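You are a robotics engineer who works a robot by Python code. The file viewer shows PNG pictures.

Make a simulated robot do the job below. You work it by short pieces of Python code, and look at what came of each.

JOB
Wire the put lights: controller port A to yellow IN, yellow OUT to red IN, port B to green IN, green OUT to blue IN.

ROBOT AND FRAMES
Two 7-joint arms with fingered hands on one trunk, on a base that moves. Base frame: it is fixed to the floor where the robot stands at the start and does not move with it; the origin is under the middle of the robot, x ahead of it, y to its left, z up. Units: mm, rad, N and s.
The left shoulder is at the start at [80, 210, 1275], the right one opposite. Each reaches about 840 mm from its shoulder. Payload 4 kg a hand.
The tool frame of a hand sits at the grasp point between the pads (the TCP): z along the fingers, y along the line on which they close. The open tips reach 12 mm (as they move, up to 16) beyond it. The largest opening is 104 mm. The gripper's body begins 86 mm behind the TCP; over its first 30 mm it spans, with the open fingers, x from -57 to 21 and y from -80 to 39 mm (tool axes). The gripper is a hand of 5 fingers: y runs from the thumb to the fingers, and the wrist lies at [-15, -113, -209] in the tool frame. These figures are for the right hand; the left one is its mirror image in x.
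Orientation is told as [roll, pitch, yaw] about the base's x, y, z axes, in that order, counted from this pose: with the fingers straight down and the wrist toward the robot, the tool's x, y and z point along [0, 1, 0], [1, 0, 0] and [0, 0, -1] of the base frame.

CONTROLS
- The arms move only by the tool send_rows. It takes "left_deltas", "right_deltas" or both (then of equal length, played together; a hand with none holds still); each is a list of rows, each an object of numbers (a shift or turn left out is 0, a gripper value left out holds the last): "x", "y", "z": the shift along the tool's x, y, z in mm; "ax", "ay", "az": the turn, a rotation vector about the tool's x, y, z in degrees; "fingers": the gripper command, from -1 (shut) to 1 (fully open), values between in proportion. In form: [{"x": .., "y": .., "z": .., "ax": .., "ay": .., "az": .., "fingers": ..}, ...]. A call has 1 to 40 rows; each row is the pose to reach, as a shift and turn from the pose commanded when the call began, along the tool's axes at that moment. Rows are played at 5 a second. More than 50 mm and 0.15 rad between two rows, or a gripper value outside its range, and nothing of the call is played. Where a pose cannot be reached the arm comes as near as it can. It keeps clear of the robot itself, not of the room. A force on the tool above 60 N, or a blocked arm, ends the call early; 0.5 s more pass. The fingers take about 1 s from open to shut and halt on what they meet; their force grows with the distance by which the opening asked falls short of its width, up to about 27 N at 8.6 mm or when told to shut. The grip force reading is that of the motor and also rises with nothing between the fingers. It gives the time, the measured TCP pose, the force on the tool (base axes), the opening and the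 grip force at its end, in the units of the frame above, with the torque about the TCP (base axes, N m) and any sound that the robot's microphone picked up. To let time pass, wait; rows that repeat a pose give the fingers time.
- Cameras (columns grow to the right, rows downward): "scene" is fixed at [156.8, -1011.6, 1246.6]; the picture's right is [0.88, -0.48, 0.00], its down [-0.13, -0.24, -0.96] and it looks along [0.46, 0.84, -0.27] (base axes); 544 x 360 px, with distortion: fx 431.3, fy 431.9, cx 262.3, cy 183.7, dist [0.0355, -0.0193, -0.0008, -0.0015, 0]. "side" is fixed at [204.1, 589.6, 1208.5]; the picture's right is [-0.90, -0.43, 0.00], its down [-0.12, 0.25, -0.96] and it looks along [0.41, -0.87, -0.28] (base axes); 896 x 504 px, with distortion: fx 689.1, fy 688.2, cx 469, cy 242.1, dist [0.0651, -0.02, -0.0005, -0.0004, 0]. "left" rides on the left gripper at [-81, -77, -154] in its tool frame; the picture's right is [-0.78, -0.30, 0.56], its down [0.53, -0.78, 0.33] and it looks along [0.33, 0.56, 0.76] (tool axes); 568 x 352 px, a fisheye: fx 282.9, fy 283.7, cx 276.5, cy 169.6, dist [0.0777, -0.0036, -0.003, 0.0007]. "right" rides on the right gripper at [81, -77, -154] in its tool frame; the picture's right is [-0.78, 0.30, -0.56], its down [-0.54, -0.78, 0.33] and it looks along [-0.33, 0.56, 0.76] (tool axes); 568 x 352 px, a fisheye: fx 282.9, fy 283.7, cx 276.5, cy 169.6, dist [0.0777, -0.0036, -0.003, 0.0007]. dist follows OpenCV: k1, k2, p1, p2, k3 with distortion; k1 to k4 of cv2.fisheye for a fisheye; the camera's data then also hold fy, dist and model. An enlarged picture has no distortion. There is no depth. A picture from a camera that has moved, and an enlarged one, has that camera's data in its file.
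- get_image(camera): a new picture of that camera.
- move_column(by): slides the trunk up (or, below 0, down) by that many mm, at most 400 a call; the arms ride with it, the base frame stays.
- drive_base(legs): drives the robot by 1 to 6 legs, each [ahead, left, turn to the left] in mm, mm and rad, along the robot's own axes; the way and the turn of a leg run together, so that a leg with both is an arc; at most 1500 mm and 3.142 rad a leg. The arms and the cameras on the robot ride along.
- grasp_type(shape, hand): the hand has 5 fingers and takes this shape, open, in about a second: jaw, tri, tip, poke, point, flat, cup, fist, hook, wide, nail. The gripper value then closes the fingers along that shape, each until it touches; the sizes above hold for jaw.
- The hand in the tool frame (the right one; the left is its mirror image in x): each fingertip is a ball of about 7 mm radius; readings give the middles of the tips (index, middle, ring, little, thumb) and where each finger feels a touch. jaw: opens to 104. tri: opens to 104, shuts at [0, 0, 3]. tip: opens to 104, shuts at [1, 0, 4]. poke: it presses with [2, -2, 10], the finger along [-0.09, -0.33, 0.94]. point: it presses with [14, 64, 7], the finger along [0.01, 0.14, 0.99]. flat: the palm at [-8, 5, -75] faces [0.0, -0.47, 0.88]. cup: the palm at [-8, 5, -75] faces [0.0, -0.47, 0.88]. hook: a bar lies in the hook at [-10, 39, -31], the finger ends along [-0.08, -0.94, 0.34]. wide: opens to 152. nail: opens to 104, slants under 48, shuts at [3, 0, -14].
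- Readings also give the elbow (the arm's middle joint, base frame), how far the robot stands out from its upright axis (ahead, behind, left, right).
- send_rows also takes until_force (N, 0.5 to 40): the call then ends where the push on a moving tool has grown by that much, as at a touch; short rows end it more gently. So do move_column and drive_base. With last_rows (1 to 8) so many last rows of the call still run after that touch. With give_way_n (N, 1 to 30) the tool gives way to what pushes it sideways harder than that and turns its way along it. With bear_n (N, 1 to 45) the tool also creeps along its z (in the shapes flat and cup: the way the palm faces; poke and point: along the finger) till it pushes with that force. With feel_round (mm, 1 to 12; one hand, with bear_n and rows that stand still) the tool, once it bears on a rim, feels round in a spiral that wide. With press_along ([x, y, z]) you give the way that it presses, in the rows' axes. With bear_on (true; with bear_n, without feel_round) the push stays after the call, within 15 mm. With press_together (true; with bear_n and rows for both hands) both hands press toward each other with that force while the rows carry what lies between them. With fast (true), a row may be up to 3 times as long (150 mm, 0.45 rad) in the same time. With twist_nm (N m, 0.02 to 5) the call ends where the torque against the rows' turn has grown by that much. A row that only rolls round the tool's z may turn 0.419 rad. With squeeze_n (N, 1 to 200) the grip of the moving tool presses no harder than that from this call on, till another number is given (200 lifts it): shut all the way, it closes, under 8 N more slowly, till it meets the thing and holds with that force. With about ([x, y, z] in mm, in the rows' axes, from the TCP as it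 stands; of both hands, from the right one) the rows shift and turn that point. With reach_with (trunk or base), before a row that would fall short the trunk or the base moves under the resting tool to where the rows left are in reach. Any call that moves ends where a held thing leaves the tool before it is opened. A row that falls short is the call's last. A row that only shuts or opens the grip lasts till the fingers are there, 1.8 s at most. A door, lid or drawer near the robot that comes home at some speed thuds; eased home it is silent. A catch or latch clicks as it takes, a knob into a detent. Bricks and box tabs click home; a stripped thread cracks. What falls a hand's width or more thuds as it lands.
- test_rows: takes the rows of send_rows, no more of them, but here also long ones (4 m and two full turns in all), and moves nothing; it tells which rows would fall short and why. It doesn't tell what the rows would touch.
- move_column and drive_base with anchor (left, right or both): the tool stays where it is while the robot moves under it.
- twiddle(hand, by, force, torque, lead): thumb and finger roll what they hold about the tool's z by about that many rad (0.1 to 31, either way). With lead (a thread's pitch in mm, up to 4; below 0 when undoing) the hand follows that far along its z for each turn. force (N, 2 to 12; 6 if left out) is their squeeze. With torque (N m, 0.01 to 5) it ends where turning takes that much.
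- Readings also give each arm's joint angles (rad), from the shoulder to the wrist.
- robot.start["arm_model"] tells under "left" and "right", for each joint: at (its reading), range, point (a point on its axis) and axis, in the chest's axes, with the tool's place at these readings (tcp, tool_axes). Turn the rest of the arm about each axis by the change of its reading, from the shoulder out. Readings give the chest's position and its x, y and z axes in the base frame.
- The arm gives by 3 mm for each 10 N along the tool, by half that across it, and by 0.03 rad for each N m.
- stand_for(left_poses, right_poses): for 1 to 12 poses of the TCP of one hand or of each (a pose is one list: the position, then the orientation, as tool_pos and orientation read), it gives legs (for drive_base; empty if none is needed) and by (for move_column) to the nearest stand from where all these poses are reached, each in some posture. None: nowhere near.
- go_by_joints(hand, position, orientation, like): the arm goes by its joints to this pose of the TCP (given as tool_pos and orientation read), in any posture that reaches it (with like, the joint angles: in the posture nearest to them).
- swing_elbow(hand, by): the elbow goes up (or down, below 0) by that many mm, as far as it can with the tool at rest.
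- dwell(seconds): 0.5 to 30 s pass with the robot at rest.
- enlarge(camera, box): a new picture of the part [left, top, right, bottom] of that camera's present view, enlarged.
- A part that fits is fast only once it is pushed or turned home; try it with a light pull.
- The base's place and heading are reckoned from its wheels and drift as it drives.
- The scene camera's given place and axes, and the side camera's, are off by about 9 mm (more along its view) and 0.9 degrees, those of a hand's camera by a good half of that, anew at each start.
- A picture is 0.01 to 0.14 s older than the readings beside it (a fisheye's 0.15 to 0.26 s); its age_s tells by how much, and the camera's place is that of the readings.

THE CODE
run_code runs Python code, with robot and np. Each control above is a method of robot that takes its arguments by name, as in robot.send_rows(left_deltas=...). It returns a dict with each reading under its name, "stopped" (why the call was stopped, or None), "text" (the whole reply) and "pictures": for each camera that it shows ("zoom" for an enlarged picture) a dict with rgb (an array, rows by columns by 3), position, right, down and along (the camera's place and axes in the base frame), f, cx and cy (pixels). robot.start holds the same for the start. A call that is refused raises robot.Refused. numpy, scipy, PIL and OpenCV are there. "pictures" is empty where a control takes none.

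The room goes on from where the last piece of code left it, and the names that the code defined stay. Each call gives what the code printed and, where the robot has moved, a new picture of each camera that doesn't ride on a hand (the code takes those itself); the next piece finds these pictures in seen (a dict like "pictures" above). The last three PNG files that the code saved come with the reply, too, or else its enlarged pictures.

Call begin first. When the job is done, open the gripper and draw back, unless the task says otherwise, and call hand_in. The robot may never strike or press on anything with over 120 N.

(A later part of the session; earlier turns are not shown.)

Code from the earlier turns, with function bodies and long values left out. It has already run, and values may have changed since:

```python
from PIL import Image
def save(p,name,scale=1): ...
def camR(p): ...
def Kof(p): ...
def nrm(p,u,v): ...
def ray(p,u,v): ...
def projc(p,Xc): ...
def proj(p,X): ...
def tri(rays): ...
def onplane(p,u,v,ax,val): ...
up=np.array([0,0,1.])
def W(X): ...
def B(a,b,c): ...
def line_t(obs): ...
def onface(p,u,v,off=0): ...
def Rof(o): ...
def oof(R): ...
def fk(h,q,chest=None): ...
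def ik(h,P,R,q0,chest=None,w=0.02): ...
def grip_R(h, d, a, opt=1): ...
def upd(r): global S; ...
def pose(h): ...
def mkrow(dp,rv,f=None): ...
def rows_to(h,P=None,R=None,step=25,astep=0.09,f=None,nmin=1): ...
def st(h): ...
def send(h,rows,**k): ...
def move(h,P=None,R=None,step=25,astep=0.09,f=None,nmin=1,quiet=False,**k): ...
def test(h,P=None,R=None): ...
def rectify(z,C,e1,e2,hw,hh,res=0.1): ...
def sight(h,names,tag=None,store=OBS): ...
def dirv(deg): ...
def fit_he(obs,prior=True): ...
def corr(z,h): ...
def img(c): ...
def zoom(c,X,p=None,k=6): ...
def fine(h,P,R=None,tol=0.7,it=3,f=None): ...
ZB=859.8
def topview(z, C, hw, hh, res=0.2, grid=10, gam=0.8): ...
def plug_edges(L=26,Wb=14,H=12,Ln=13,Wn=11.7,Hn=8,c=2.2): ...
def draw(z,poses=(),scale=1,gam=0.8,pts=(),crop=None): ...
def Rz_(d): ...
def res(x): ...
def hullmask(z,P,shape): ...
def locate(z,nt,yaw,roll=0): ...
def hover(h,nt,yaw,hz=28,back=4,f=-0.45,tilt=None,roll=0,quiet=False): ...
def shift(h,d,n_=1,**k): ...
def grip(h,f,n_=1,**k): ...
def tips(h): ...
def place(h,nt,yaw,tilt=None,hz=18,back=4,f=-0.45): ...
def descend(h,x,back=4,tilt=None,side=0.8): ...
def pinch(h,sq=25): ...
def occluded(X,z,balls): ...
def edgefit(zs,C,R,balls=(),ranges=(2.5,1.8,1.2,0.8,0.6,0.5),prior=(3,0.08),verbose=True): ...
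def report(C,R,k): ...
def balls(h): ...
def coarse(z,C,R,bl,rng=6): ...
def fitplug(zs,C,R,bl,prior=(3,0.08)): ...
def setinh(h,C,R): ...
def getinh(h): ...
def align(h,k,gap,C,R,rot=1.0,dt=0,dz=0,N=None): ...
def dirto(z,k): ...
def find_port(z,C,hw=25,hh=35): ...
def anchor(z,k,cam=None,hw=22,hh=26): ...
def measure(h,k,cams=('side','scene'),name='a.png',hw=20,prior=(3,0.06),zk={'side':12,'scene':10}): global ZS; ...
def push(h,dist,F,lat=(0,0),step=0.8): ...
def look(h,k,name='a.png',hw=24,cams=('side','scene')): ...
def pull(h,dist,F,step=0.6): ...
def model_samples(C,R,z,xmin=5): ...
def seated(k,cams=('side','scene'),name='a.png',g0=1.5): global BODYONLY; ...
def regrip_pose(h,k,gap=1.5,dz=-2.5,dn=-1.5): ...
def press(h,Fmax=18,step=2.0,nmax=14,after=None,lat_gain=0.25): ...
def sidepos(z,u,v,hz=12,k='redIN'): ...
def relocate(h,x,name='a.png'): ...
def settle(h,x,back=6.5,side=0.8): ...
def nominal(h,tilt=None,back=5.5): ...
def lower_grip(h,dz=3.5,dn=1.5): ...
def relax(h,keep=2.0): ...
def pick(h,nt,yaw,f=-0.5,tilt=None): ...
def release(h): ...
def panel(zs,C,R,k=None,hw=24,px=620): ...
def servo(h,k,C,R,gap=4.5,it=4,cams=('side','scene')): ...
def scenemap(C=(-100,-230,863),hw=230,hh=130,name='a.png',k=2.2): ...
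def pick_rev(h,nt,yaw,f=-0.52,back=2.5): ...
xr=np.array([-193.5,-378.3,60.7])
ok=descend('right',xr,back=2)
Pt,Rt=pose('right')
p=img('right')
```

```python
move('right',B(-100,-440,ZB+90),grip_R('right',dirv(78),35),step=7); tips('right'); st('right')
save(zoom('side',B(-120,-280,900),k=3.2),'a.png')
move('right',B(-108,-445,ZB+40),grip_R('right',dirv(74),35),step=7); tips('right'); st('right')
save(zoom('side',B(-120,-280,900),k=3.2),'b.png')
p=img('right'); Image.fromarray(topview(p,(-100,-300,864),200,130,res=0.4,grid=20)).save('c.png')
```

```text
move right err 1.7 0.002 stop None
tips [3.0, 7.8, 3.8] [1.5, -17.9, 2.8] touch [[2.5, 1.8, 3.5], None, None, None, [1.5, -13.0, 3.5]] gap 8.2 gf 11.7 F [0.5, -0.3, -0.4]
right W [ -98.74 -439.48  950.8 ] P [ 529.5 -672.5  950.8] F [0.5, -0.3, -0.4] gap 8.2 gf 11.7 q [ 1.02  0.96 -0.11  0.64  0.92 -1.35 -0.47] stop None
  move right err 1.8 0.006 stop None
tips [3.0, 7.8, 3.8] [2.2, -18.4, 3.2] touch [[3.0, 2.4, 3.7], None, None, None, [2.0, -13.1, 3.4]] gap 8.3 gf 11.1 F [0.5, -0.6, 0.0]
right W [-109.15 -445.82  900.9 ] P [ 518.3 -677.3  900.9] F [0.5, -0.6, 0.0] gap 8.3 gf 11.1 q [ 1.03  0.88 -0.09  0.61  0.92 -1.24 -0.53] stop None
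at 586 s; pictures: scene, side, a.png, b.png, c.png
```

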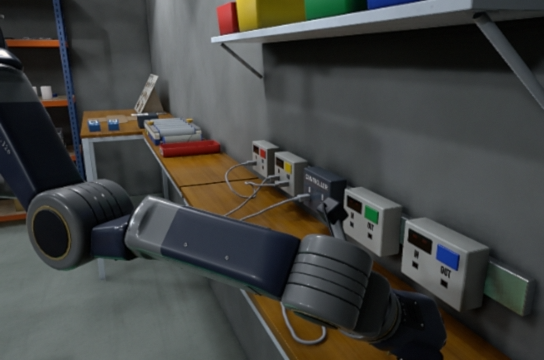

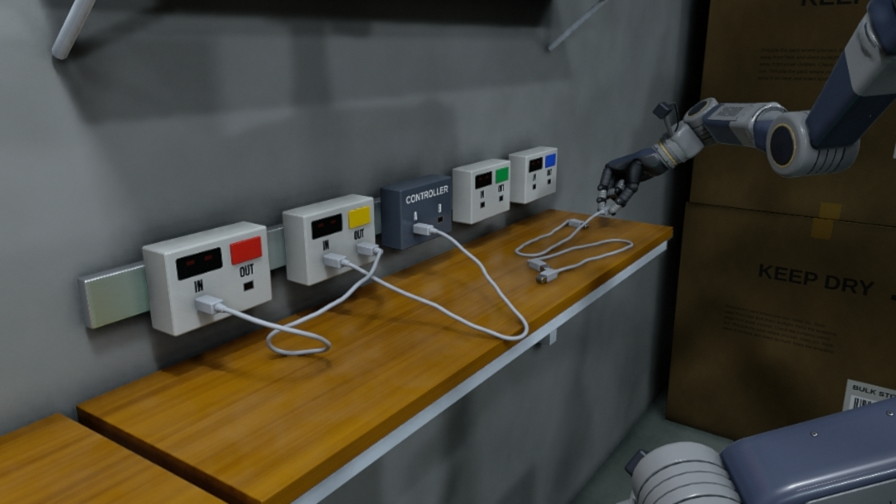

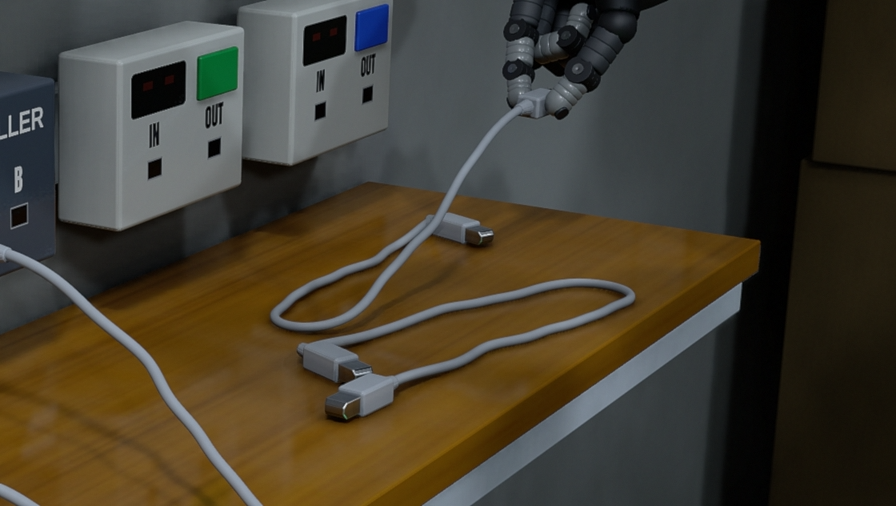

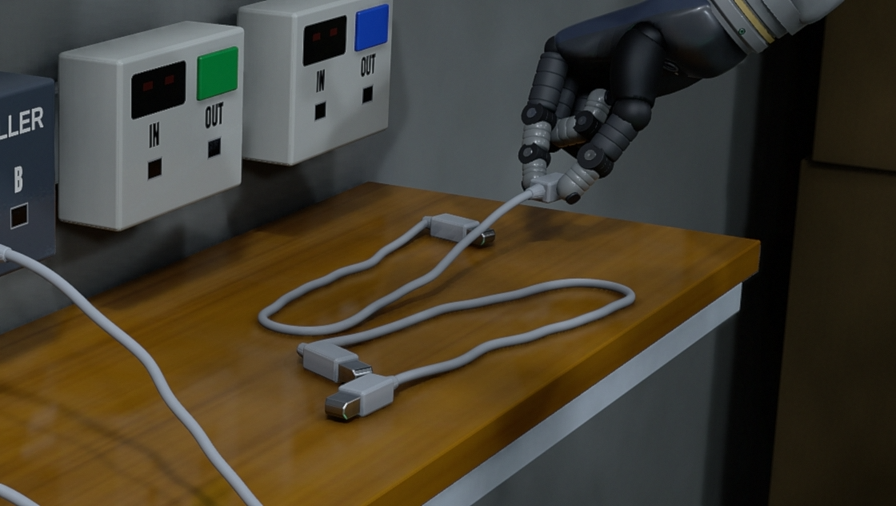

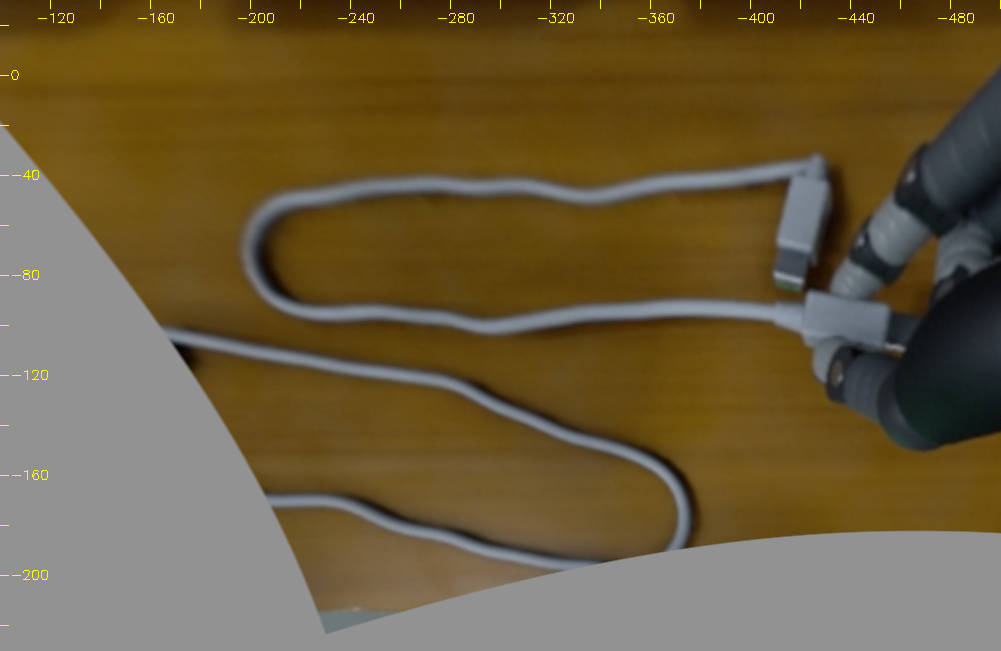

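```python
place('right',(-124,-440),74,hz=14,back=2,f=-0.5)
move('right',B(-130,-400,960),grip_R('right',dirv(80),35))
p=img('right'); Image.fromarray(topview(p,(-100,-270,866),220,130,res=0.4,grid=20)).save('b.png')
move('right',B(-130,-240,960),grip_R('right',dirv(90),35))
z=zoom('right',B(-130,-140,866),k=3); Image.fromarray(topview(z,(-130,-140,870),80,70,res=0.2,grid=10)).save('c.png')
x5,sc,ps=locate(z,(-122,-152),150); print(x5,sc); x6,sc,ps6=locate(z,(-159,-114),90); print(x6,sc)
Image.fromarray(draw(z,[ps,ps6],1.5)).save('a.png')
```

```text
tips [3.0, 7.8, 3.8] [2.2, -18.4, 3.2] touch [[2.6, 1.7, 3.9], None, None, None, [2.1, -12.6, 2.9]] gap 8.3 gf 11.2 F [0.3, -0.6, -0.7]
  move right err 3.5 0.000 stop stopped in row 6 (right hand): the force on the tool changed by as much as was asked; the commanded pose now lies on the row's line, as far along as the tool got
down [-123.94 -441.26  872.2 ]
  move right err 0.7 0.003 stop None
  move right err 3.1 0.003 stop None
[-118.41 -153.95  156.02] 1.0616374015808105
[-155.55 -120.04   84.66] 1.421576738357544
at 598 s; pictures: scene, side, b.png, c.png, a.png
```

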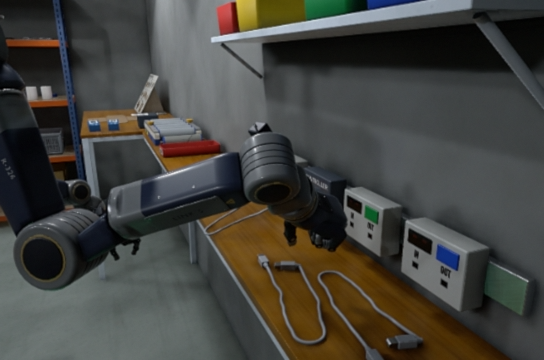

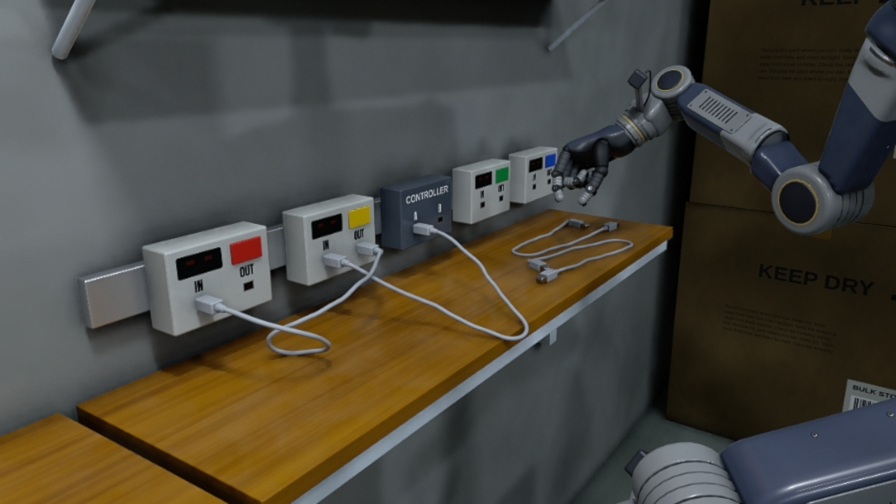

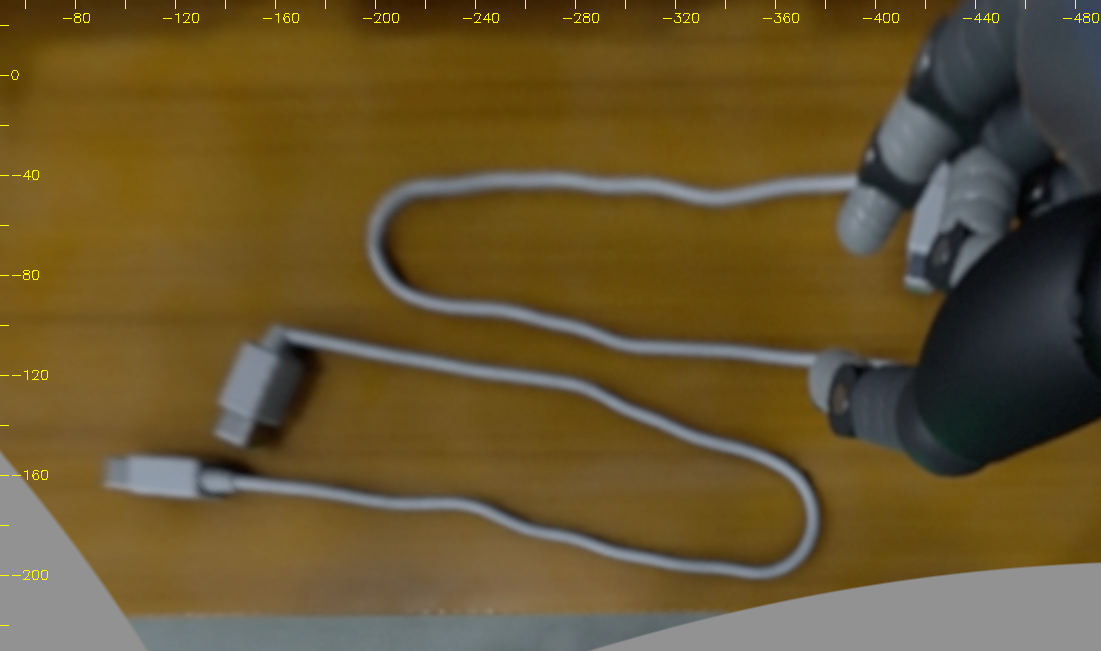

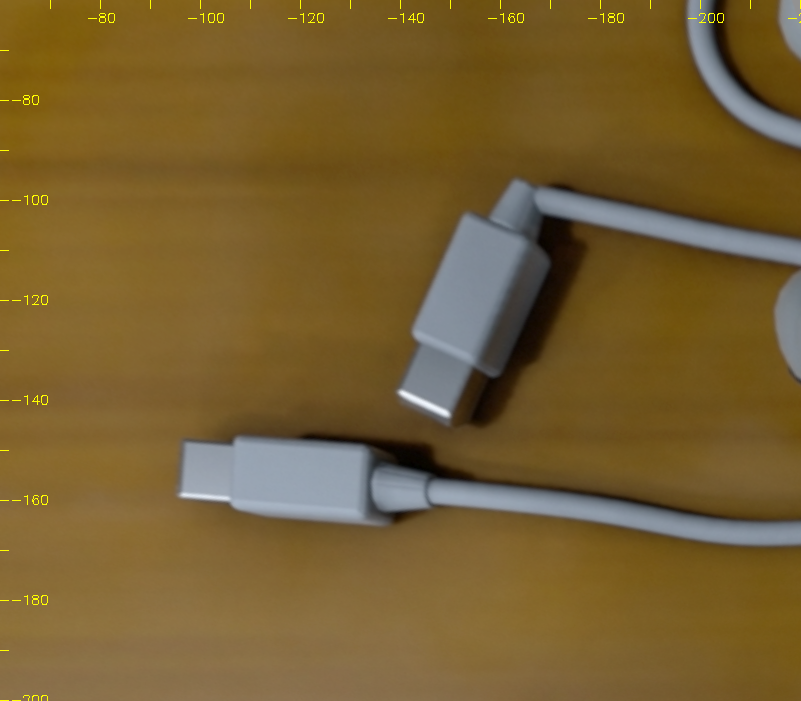

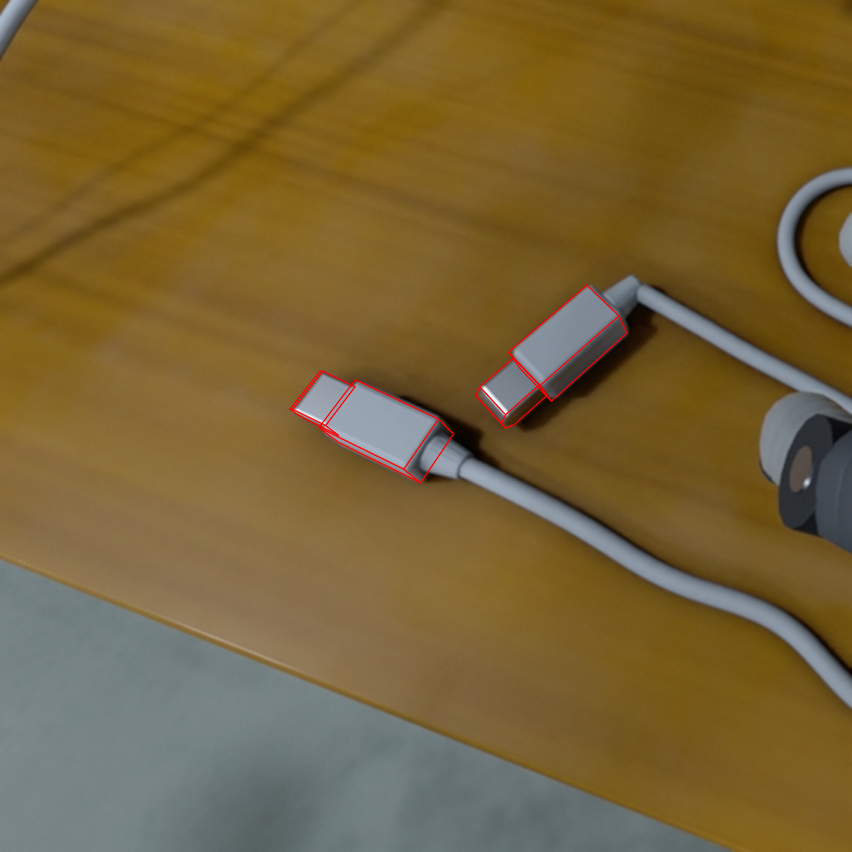

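```python
move('right',B(-125,-165,935),grip_R('right',dirv(156),15),f=-0.52); st('right')
x=hover('right',(-118,-154),156,f=-0.52,tilt=15,back=10)
ok=descend('right',x,back=2,tilt=15)
Pt,Rt=pose('right'); save(zoom('right',Pt,k=4),'b.png',1.3)
```

```text
move right err 3.1 0.003 stop None
right W [-122.13 -164.02  935.6 ] P [ 545.3 -396.5  935.6] F [0.8, -0.2, 0.3] gap 26.8 gf 0.1 q [ 0.61  0.91 -0.42  0.86  1.03 -1.72 -1.11] stop None
plug [-121.6  -154.86  155.64] score 1.42
  move right err 3.0 0.008 stop None
  move right err 6.7 0.000 stop stopped in row 6 (right hand): the force on the tool changed by as much as was asked; the commanded pose now lies on the row's line, as far along as the tool got
down [-120.02 -156.14  873.4 ] target [-119.45 -154.96  871.8 ] touch None F [0.0, 0.6, 0.3]
at 608 s; pictures: scene, side, a.png, b.png
```

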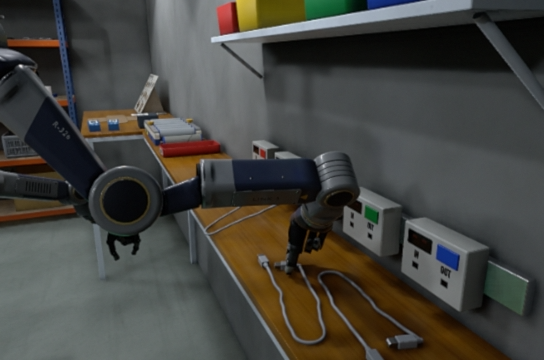

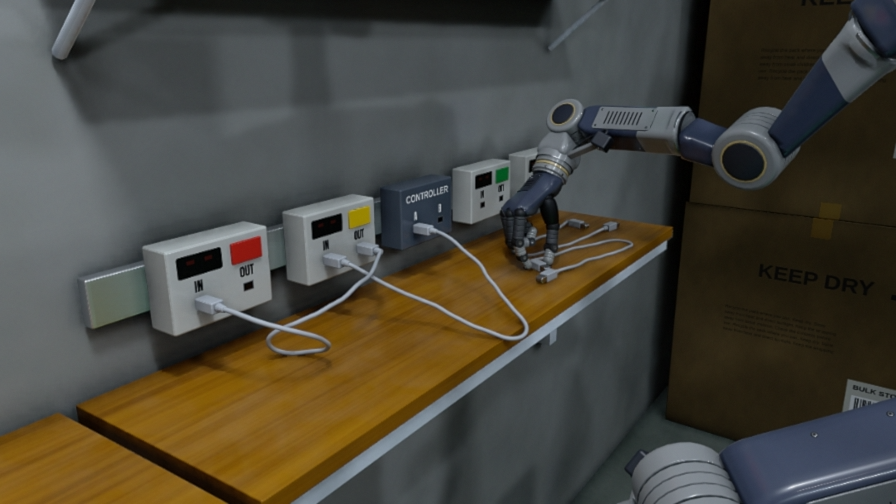

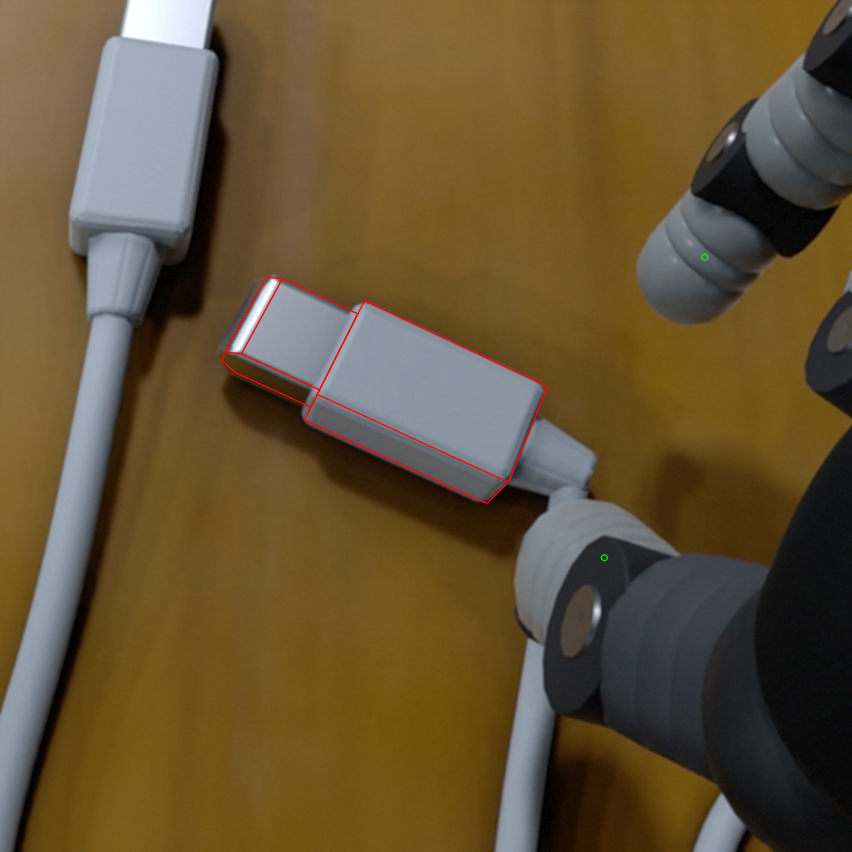

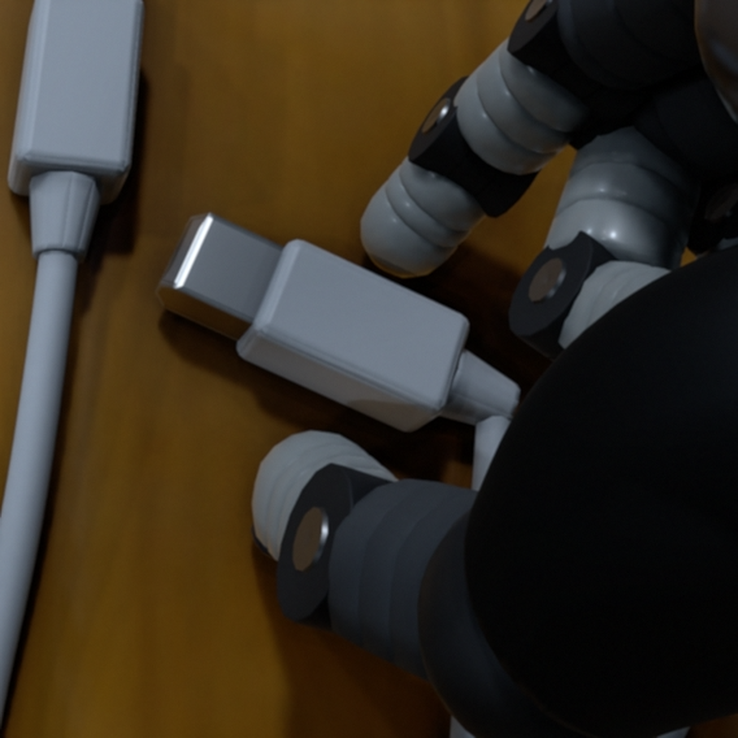

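```python
st('right')
```

```text
right W [-119.76 -156.61  873.5 ] P [ 548.7 -389.5  873.5] F [0.7, -0.5, -0.4] gap 27.2 gf 0.1 q [ 0.57  0.86 -0.42  0.71  1.   -1.58 -1.23] stop None
at 608 s; pictures: none, as the robot has not moved
```

```python
h='right'
pinch(h)
shift(h,up*12,3); tips(h); st(h)
Pt,Rt=pose(h); save(zoom(h,Pt,k=3),'b.png',1.3)
z=scenemap()
```

```text
tips [1.4, 13.0, 4.4] [0.3, -12.9, 2.5] touch [[0.6, 8.1, 4.5], None, None, None, [0.0, -7.4, 3.3]] gap 13.2 gf 7.2 F [0.3, 0.4, 0.1]
tips [0.9, 11.7, 3.1] [0.8, -10.4, 1.6] touch [[0.6, 8.6, 2.9], None, None, None, [0.1, -5.7, 2.2]] gap 11.6 gf 25.0 F [-0.2, 0.5, 0.5]
tips [0.9, 11.7, 3.1] [0.8, -10.4, 1.6] touch [[0.5, 8.7, 3.0], None, None, None, [0.2, -6.1, 1.4]] gap 11.5 gf 25.1 F [0.5, -0.3, -0.1]
right W [-120.65 -154.62  885.  ] P [ 548.1 -387.4  885. ] F [0.5, -0.3, -0.1] gap 11.5 gf 25.1 q [ 0.58  0.86 -0.42  0.75  1.   -1.6  -1.2 ] stop None
at 612 s; pictures: scene, side, b.png, a.png
```

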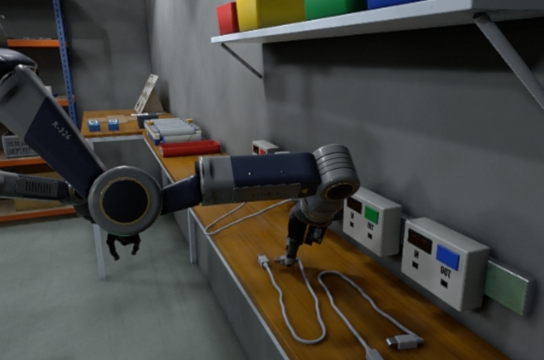

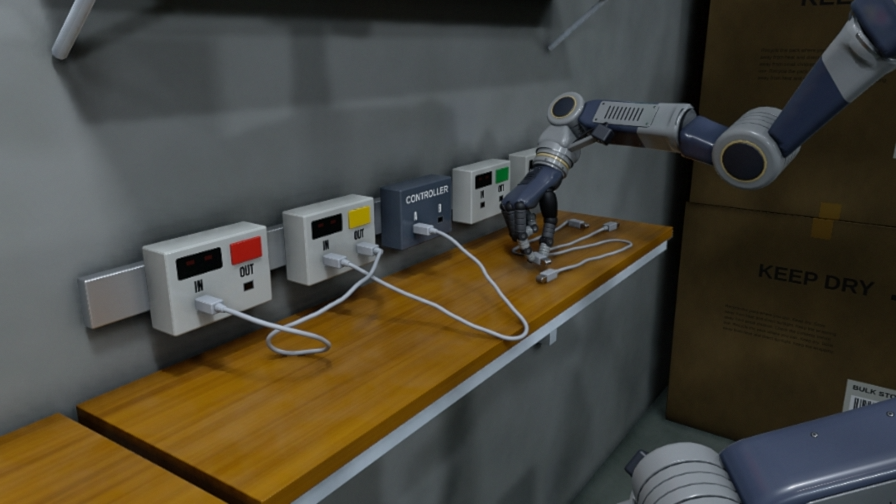

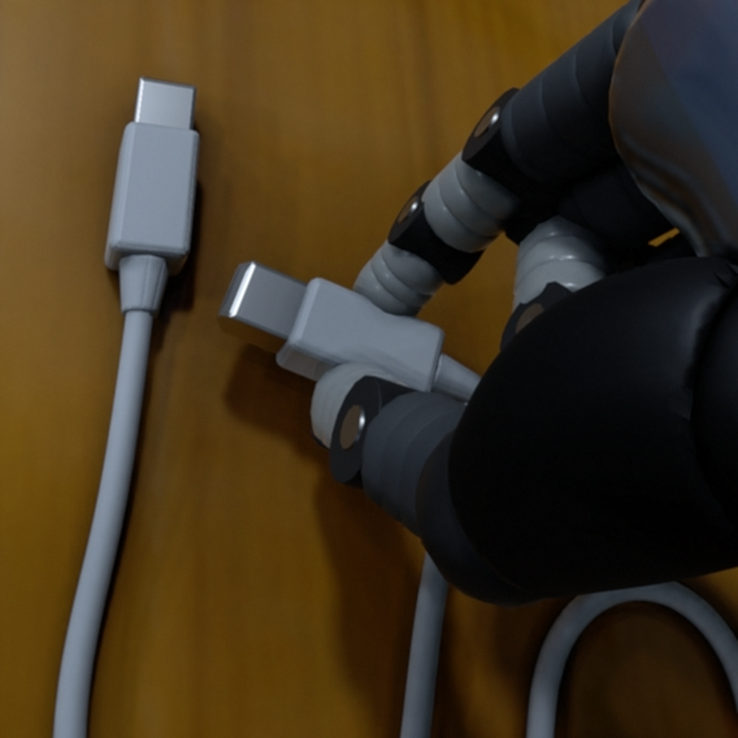

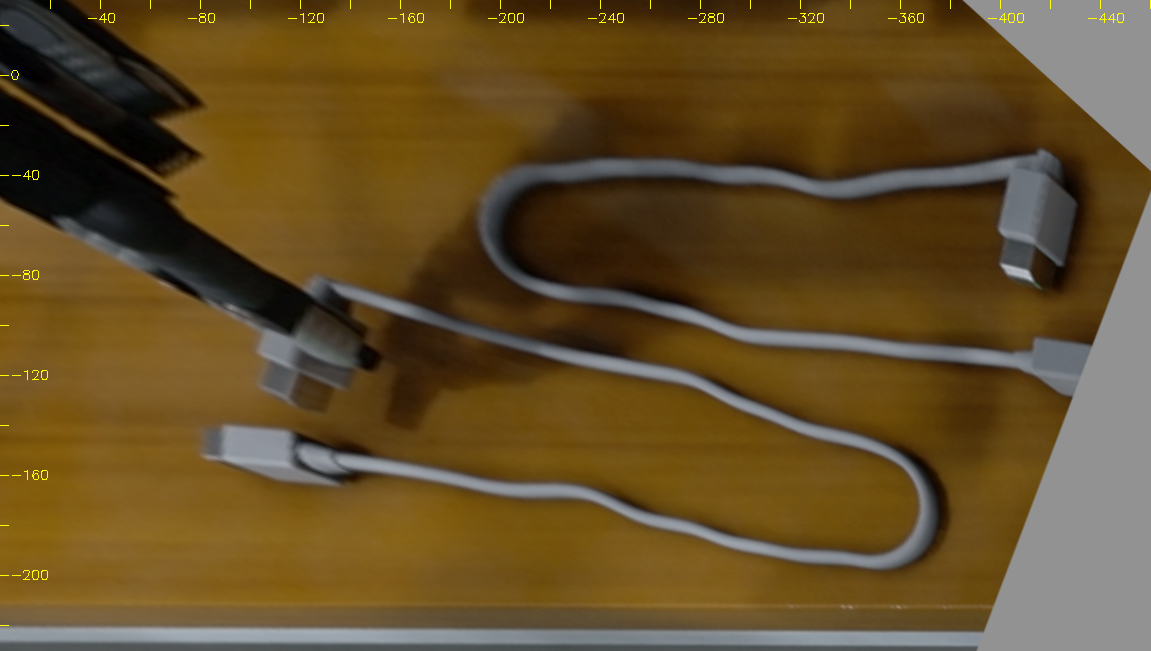

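```python
move(h,B(-105,-150,ZB+26),grip_R(h,dirv(110),15),step=8,astep=0.07); tips(h)
place(h,(-92,-148),55,tilt=15,back=2)
st(h)
z=scenemap()
```

```text
move right err 1.8 0.004 stop None
tips [0.9, 11.7, 3.1] [0.8, -10.4, 1.6] touch [[0.4, 8.1, 2.2], None, None, None, [0.3, -6.9, 1.5]] gap 11.5 gf 25.0 F [-0.6, 0.2, -0.1]
tips [0.9, 11.7, 3.1] [0.8, -10.4, 1.6] touch [[1.6, 8.9, 2.9], None, None, None, [0.0, -6.1, 1.0]] gap 11.5 gf 25.1 F [0.8, -0.2, 0.1]
  move right err 4.3 0.000 stop stopped in row 6 (right hand): the force on the tool changed by as much as was asked; the commanded pose now lies on the row's line, as far along as the tool got
down [ -91.7  -150.78  872.7 ]
right W [ -92.32 -150.67  907.5 ] P [ 576.7 -387.5  907.5] F [-0.6, 0.4, 0.1] gap 30.2 gf 0.0 q [ 0.35  0.4  -0.3   1.52 -0.14 -1.26  0.81] stop None
at 625 s; pictures: scene, side, a.png
```

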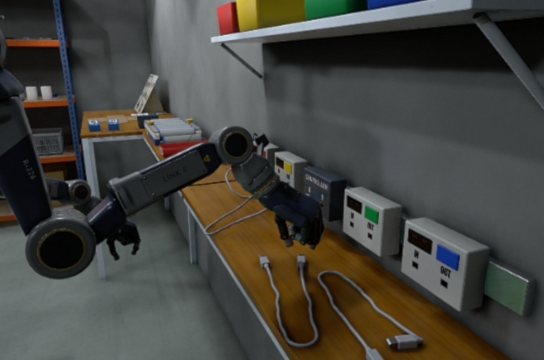

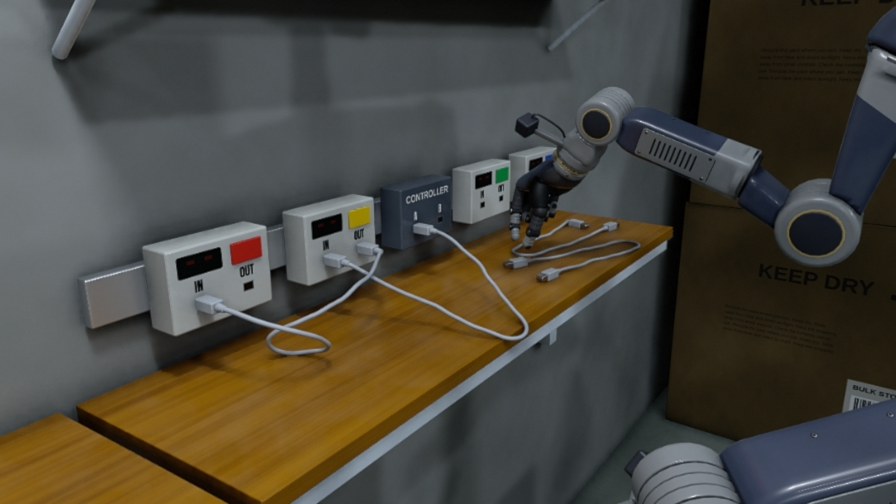

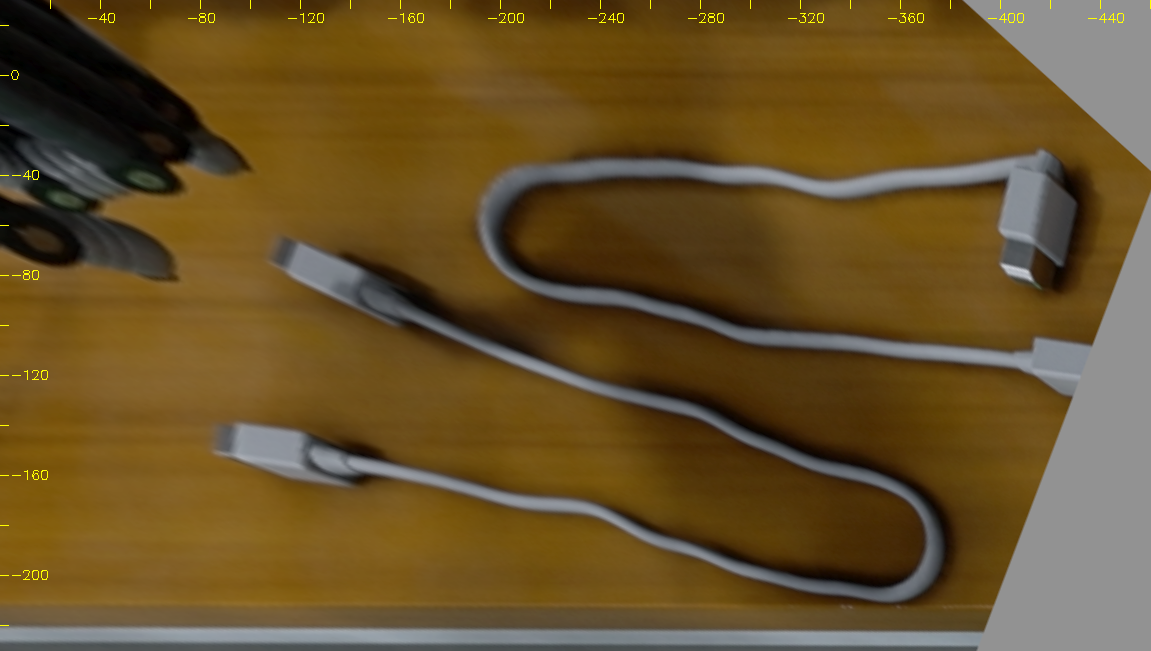

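```python
x=hover(h,(-88,-146),55,f=-0.5,tilt=35)
st(h)
```

```text
plug [ -88.93 -145.73   66.33] score 1.30
right W [ -98.4  -158.31  900.5 ] P [ 569.6 -394.2  900.5] F [-0.4, -0.2, 1.4] gap 23.9 gf 0.1 q [ 0.47  0.22 -0.2   1.58  0.2  -0.95  0.67] stop None
at 626 s; pictures: scene, side, a.png
```

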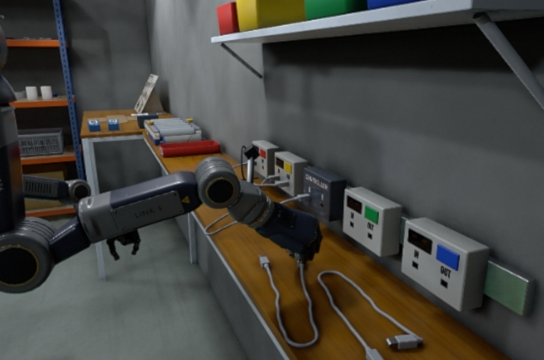

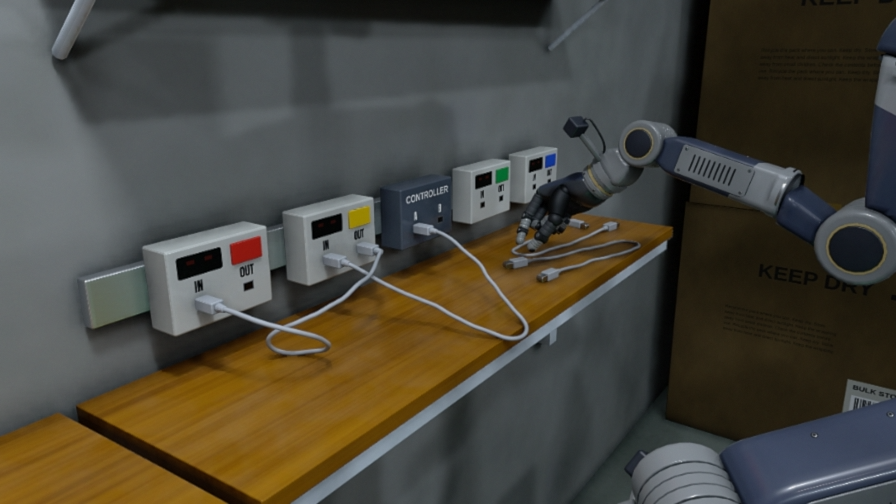

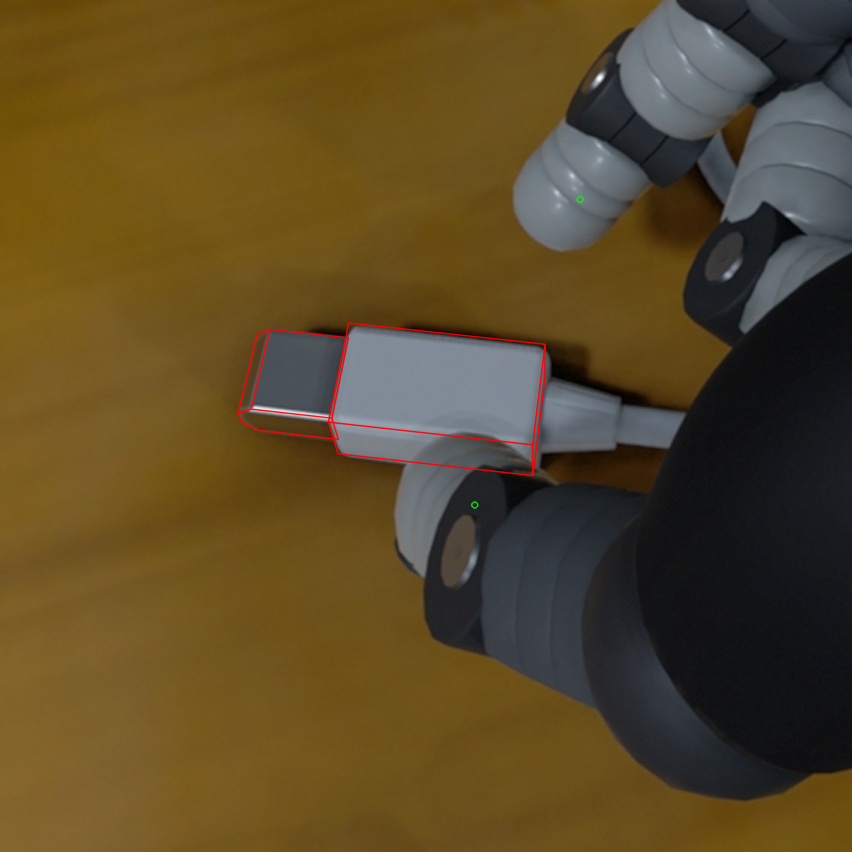

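```python
x=pick(h,x[:2],x[2],tilt=35)
st(h)
```

```text
plug [ -90.23 -145.53   66.97] score 1.22
  move right err 5.7 0.000 stop stopped in row 6 (right hand): the force on the tool changed by as much as was asked; the commanded pose now lies on the row's line, as far along as the tool got
down [ -91.25 -151.12  872.5 ] target [ -91.84 -151.37  871.8 ] touch None F [-0.2, -1.1, 0.2]
plug [ -90.37 -146.76   65.07] score 1.43 in tool [ 0.72  0.21 10.26]
z 872.1 touch [None, None, None, None, [-5.4, -18.5, 11.8]]
z 872.1 lifts 2 touch None
tips [1.1, 11.1, 3.7] [0.6, -14.2, 3.2] touch [[0.7, 6.4, 4.1], None, None, None, [0.3, -8.7, 3.2]] gap 9.9 gf 6.6 F [-0.3, -0.3, -0.3]
tips [1.1, 11.1, 3.7] [-0.2, -13.0, 3.2] touch [[0.5, 7.6, 4.6], None, None, None, [-0.8, -8.1, 3.0]] gap 8.2 gf 25.5 F [-0.3, -1.1, -0.2]
right W [ -91.43 -151.96  872.1 ] P [ 577.4 -388.9  872.1] F [-0.3, -1.1, -0.2] gap 8.2 gf 25.5 q [ 0.52  0.28 -0.2   1.43  0.45 -0.92  0.33] stop None
at 640 s; pictures: scene, side, a.png, b.png, c.png
```

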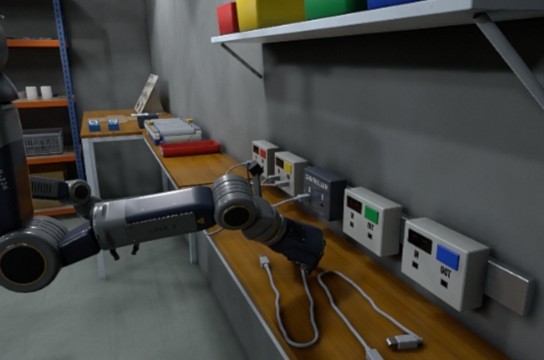

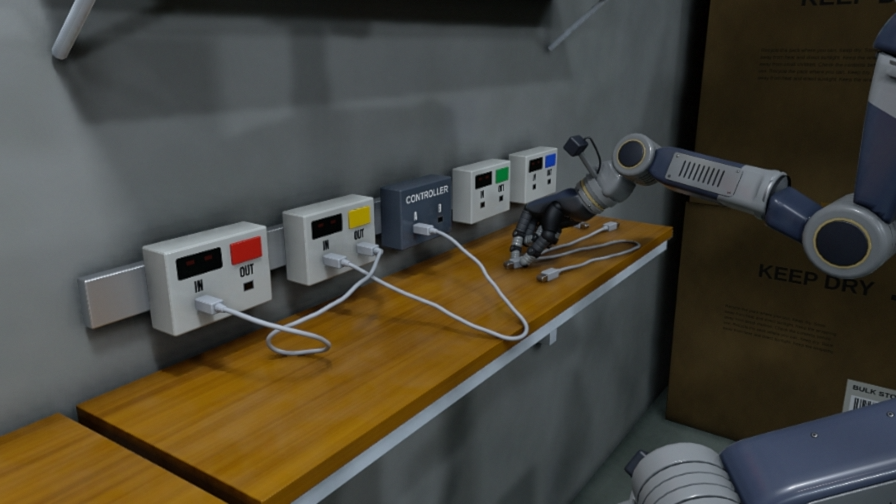

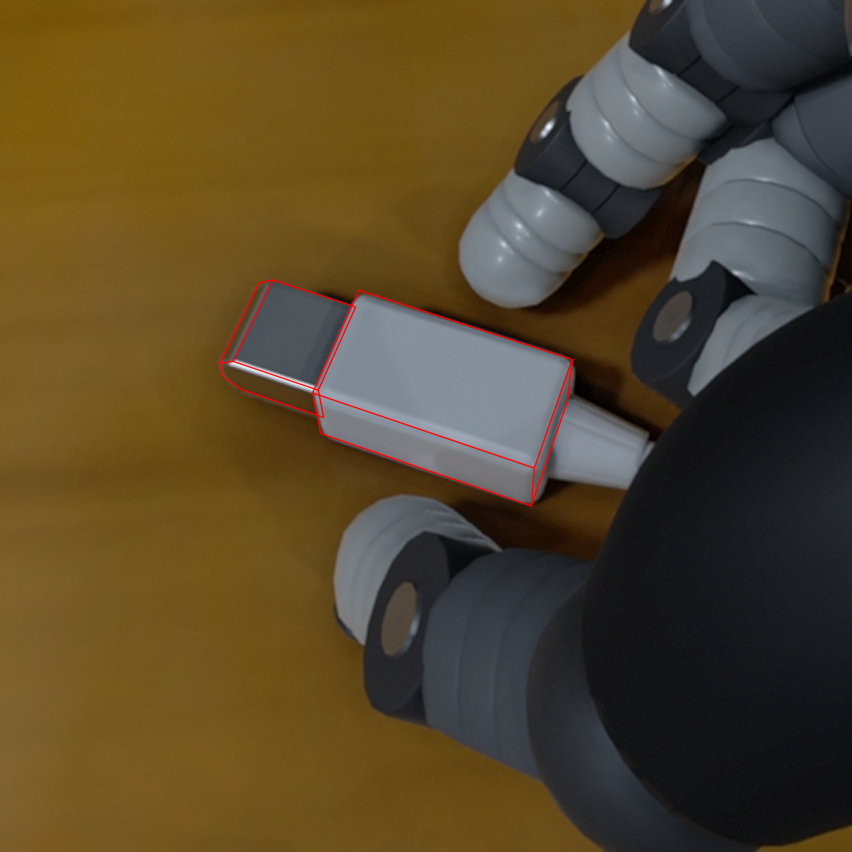

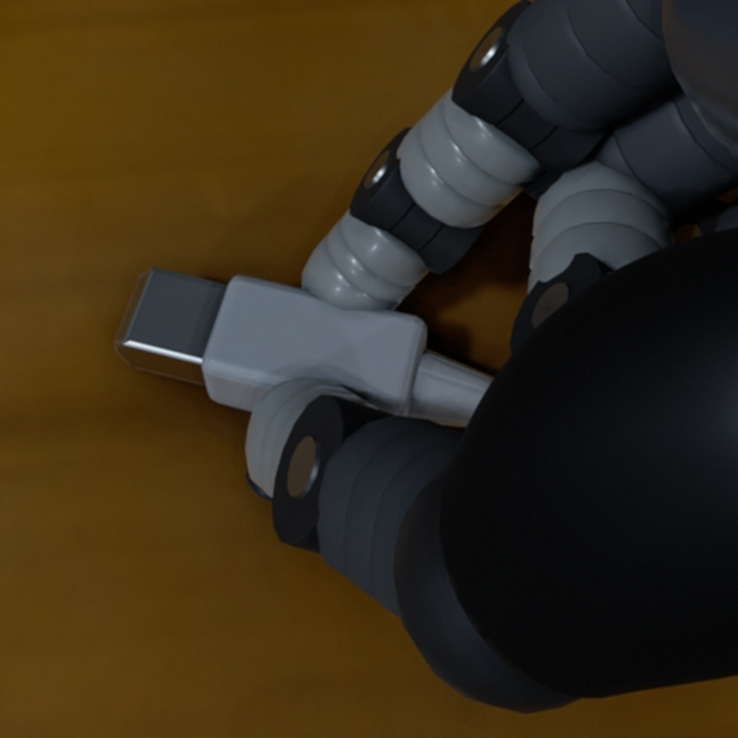

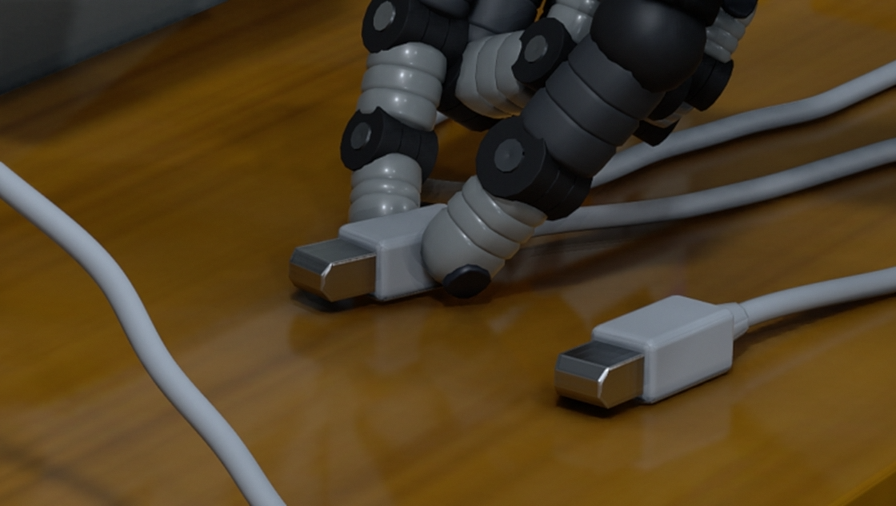

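```python
shift(h,up*15,4); tips(h)
move(h,B(-82,-160,915),grip_R(h,dirv(38),35),step=10,astep=0.06); tips(h)
move(h,B(-78,-176,955),grip_R(h,dirv(5),35),step=10,astep=0.06); tips(h)
k='gIN'
nominal(h); C,R=getinh(h); align(h,k,16,C,R); C,R=measure(h,k,hw=24,prior=(4,0.1)); st(h)
z=scenemap(name='b.png')
```

```text
tips [1.1, 11.1, 3.7] [-0.2, -13.0, 3.2] touch [[1.4, 7.3, 4.3], None, None, None, [-0.6, -8.5, 3.5]] gap 8.2 gf 24.5 F [0.0, 0.9, -0.3]
  move right err 3.6 0.008 stop None
tips [1.1, 11.1, 3.7] [-0.2, -13.0, 3.2] touch [[0.7, 7.6, 4.1], None, None, None, [0.9, -8.1, 3.2]] gap 8.2 gf 24.6 F [0.4, 0.2, -0.4]
  move right err 3.2 0.003 stop None
tips [1.1, 11.1, 3.7] [0.9, -12.0, 3.2] touch [[0.9, 7.2, 3.5], None, None, None, [1.6, -8.4, 2.8]] gap 8.2 gf 24.3 F [0.0, -0.5, -0.8]
ray miss [0.19 0.08 0.17] q 0.68
nose tip rel port (n,t,z) [-17.5    2.35   2.61] yaw,pitch(down+),roll [ 2.16 -2.96  0.01]
right W [ -49.31 -178.06  950.8 ] P [ 615.4 -420.7  950.8] F [0.3, 0.1, 0.9] gap 8.2 gf 24.7 q [ 0.06  0.56 -0.18  1.31 -0.68 -1.48  1.96] stop None
at 650 s; pictures: scene, side, a.png, b.png
```

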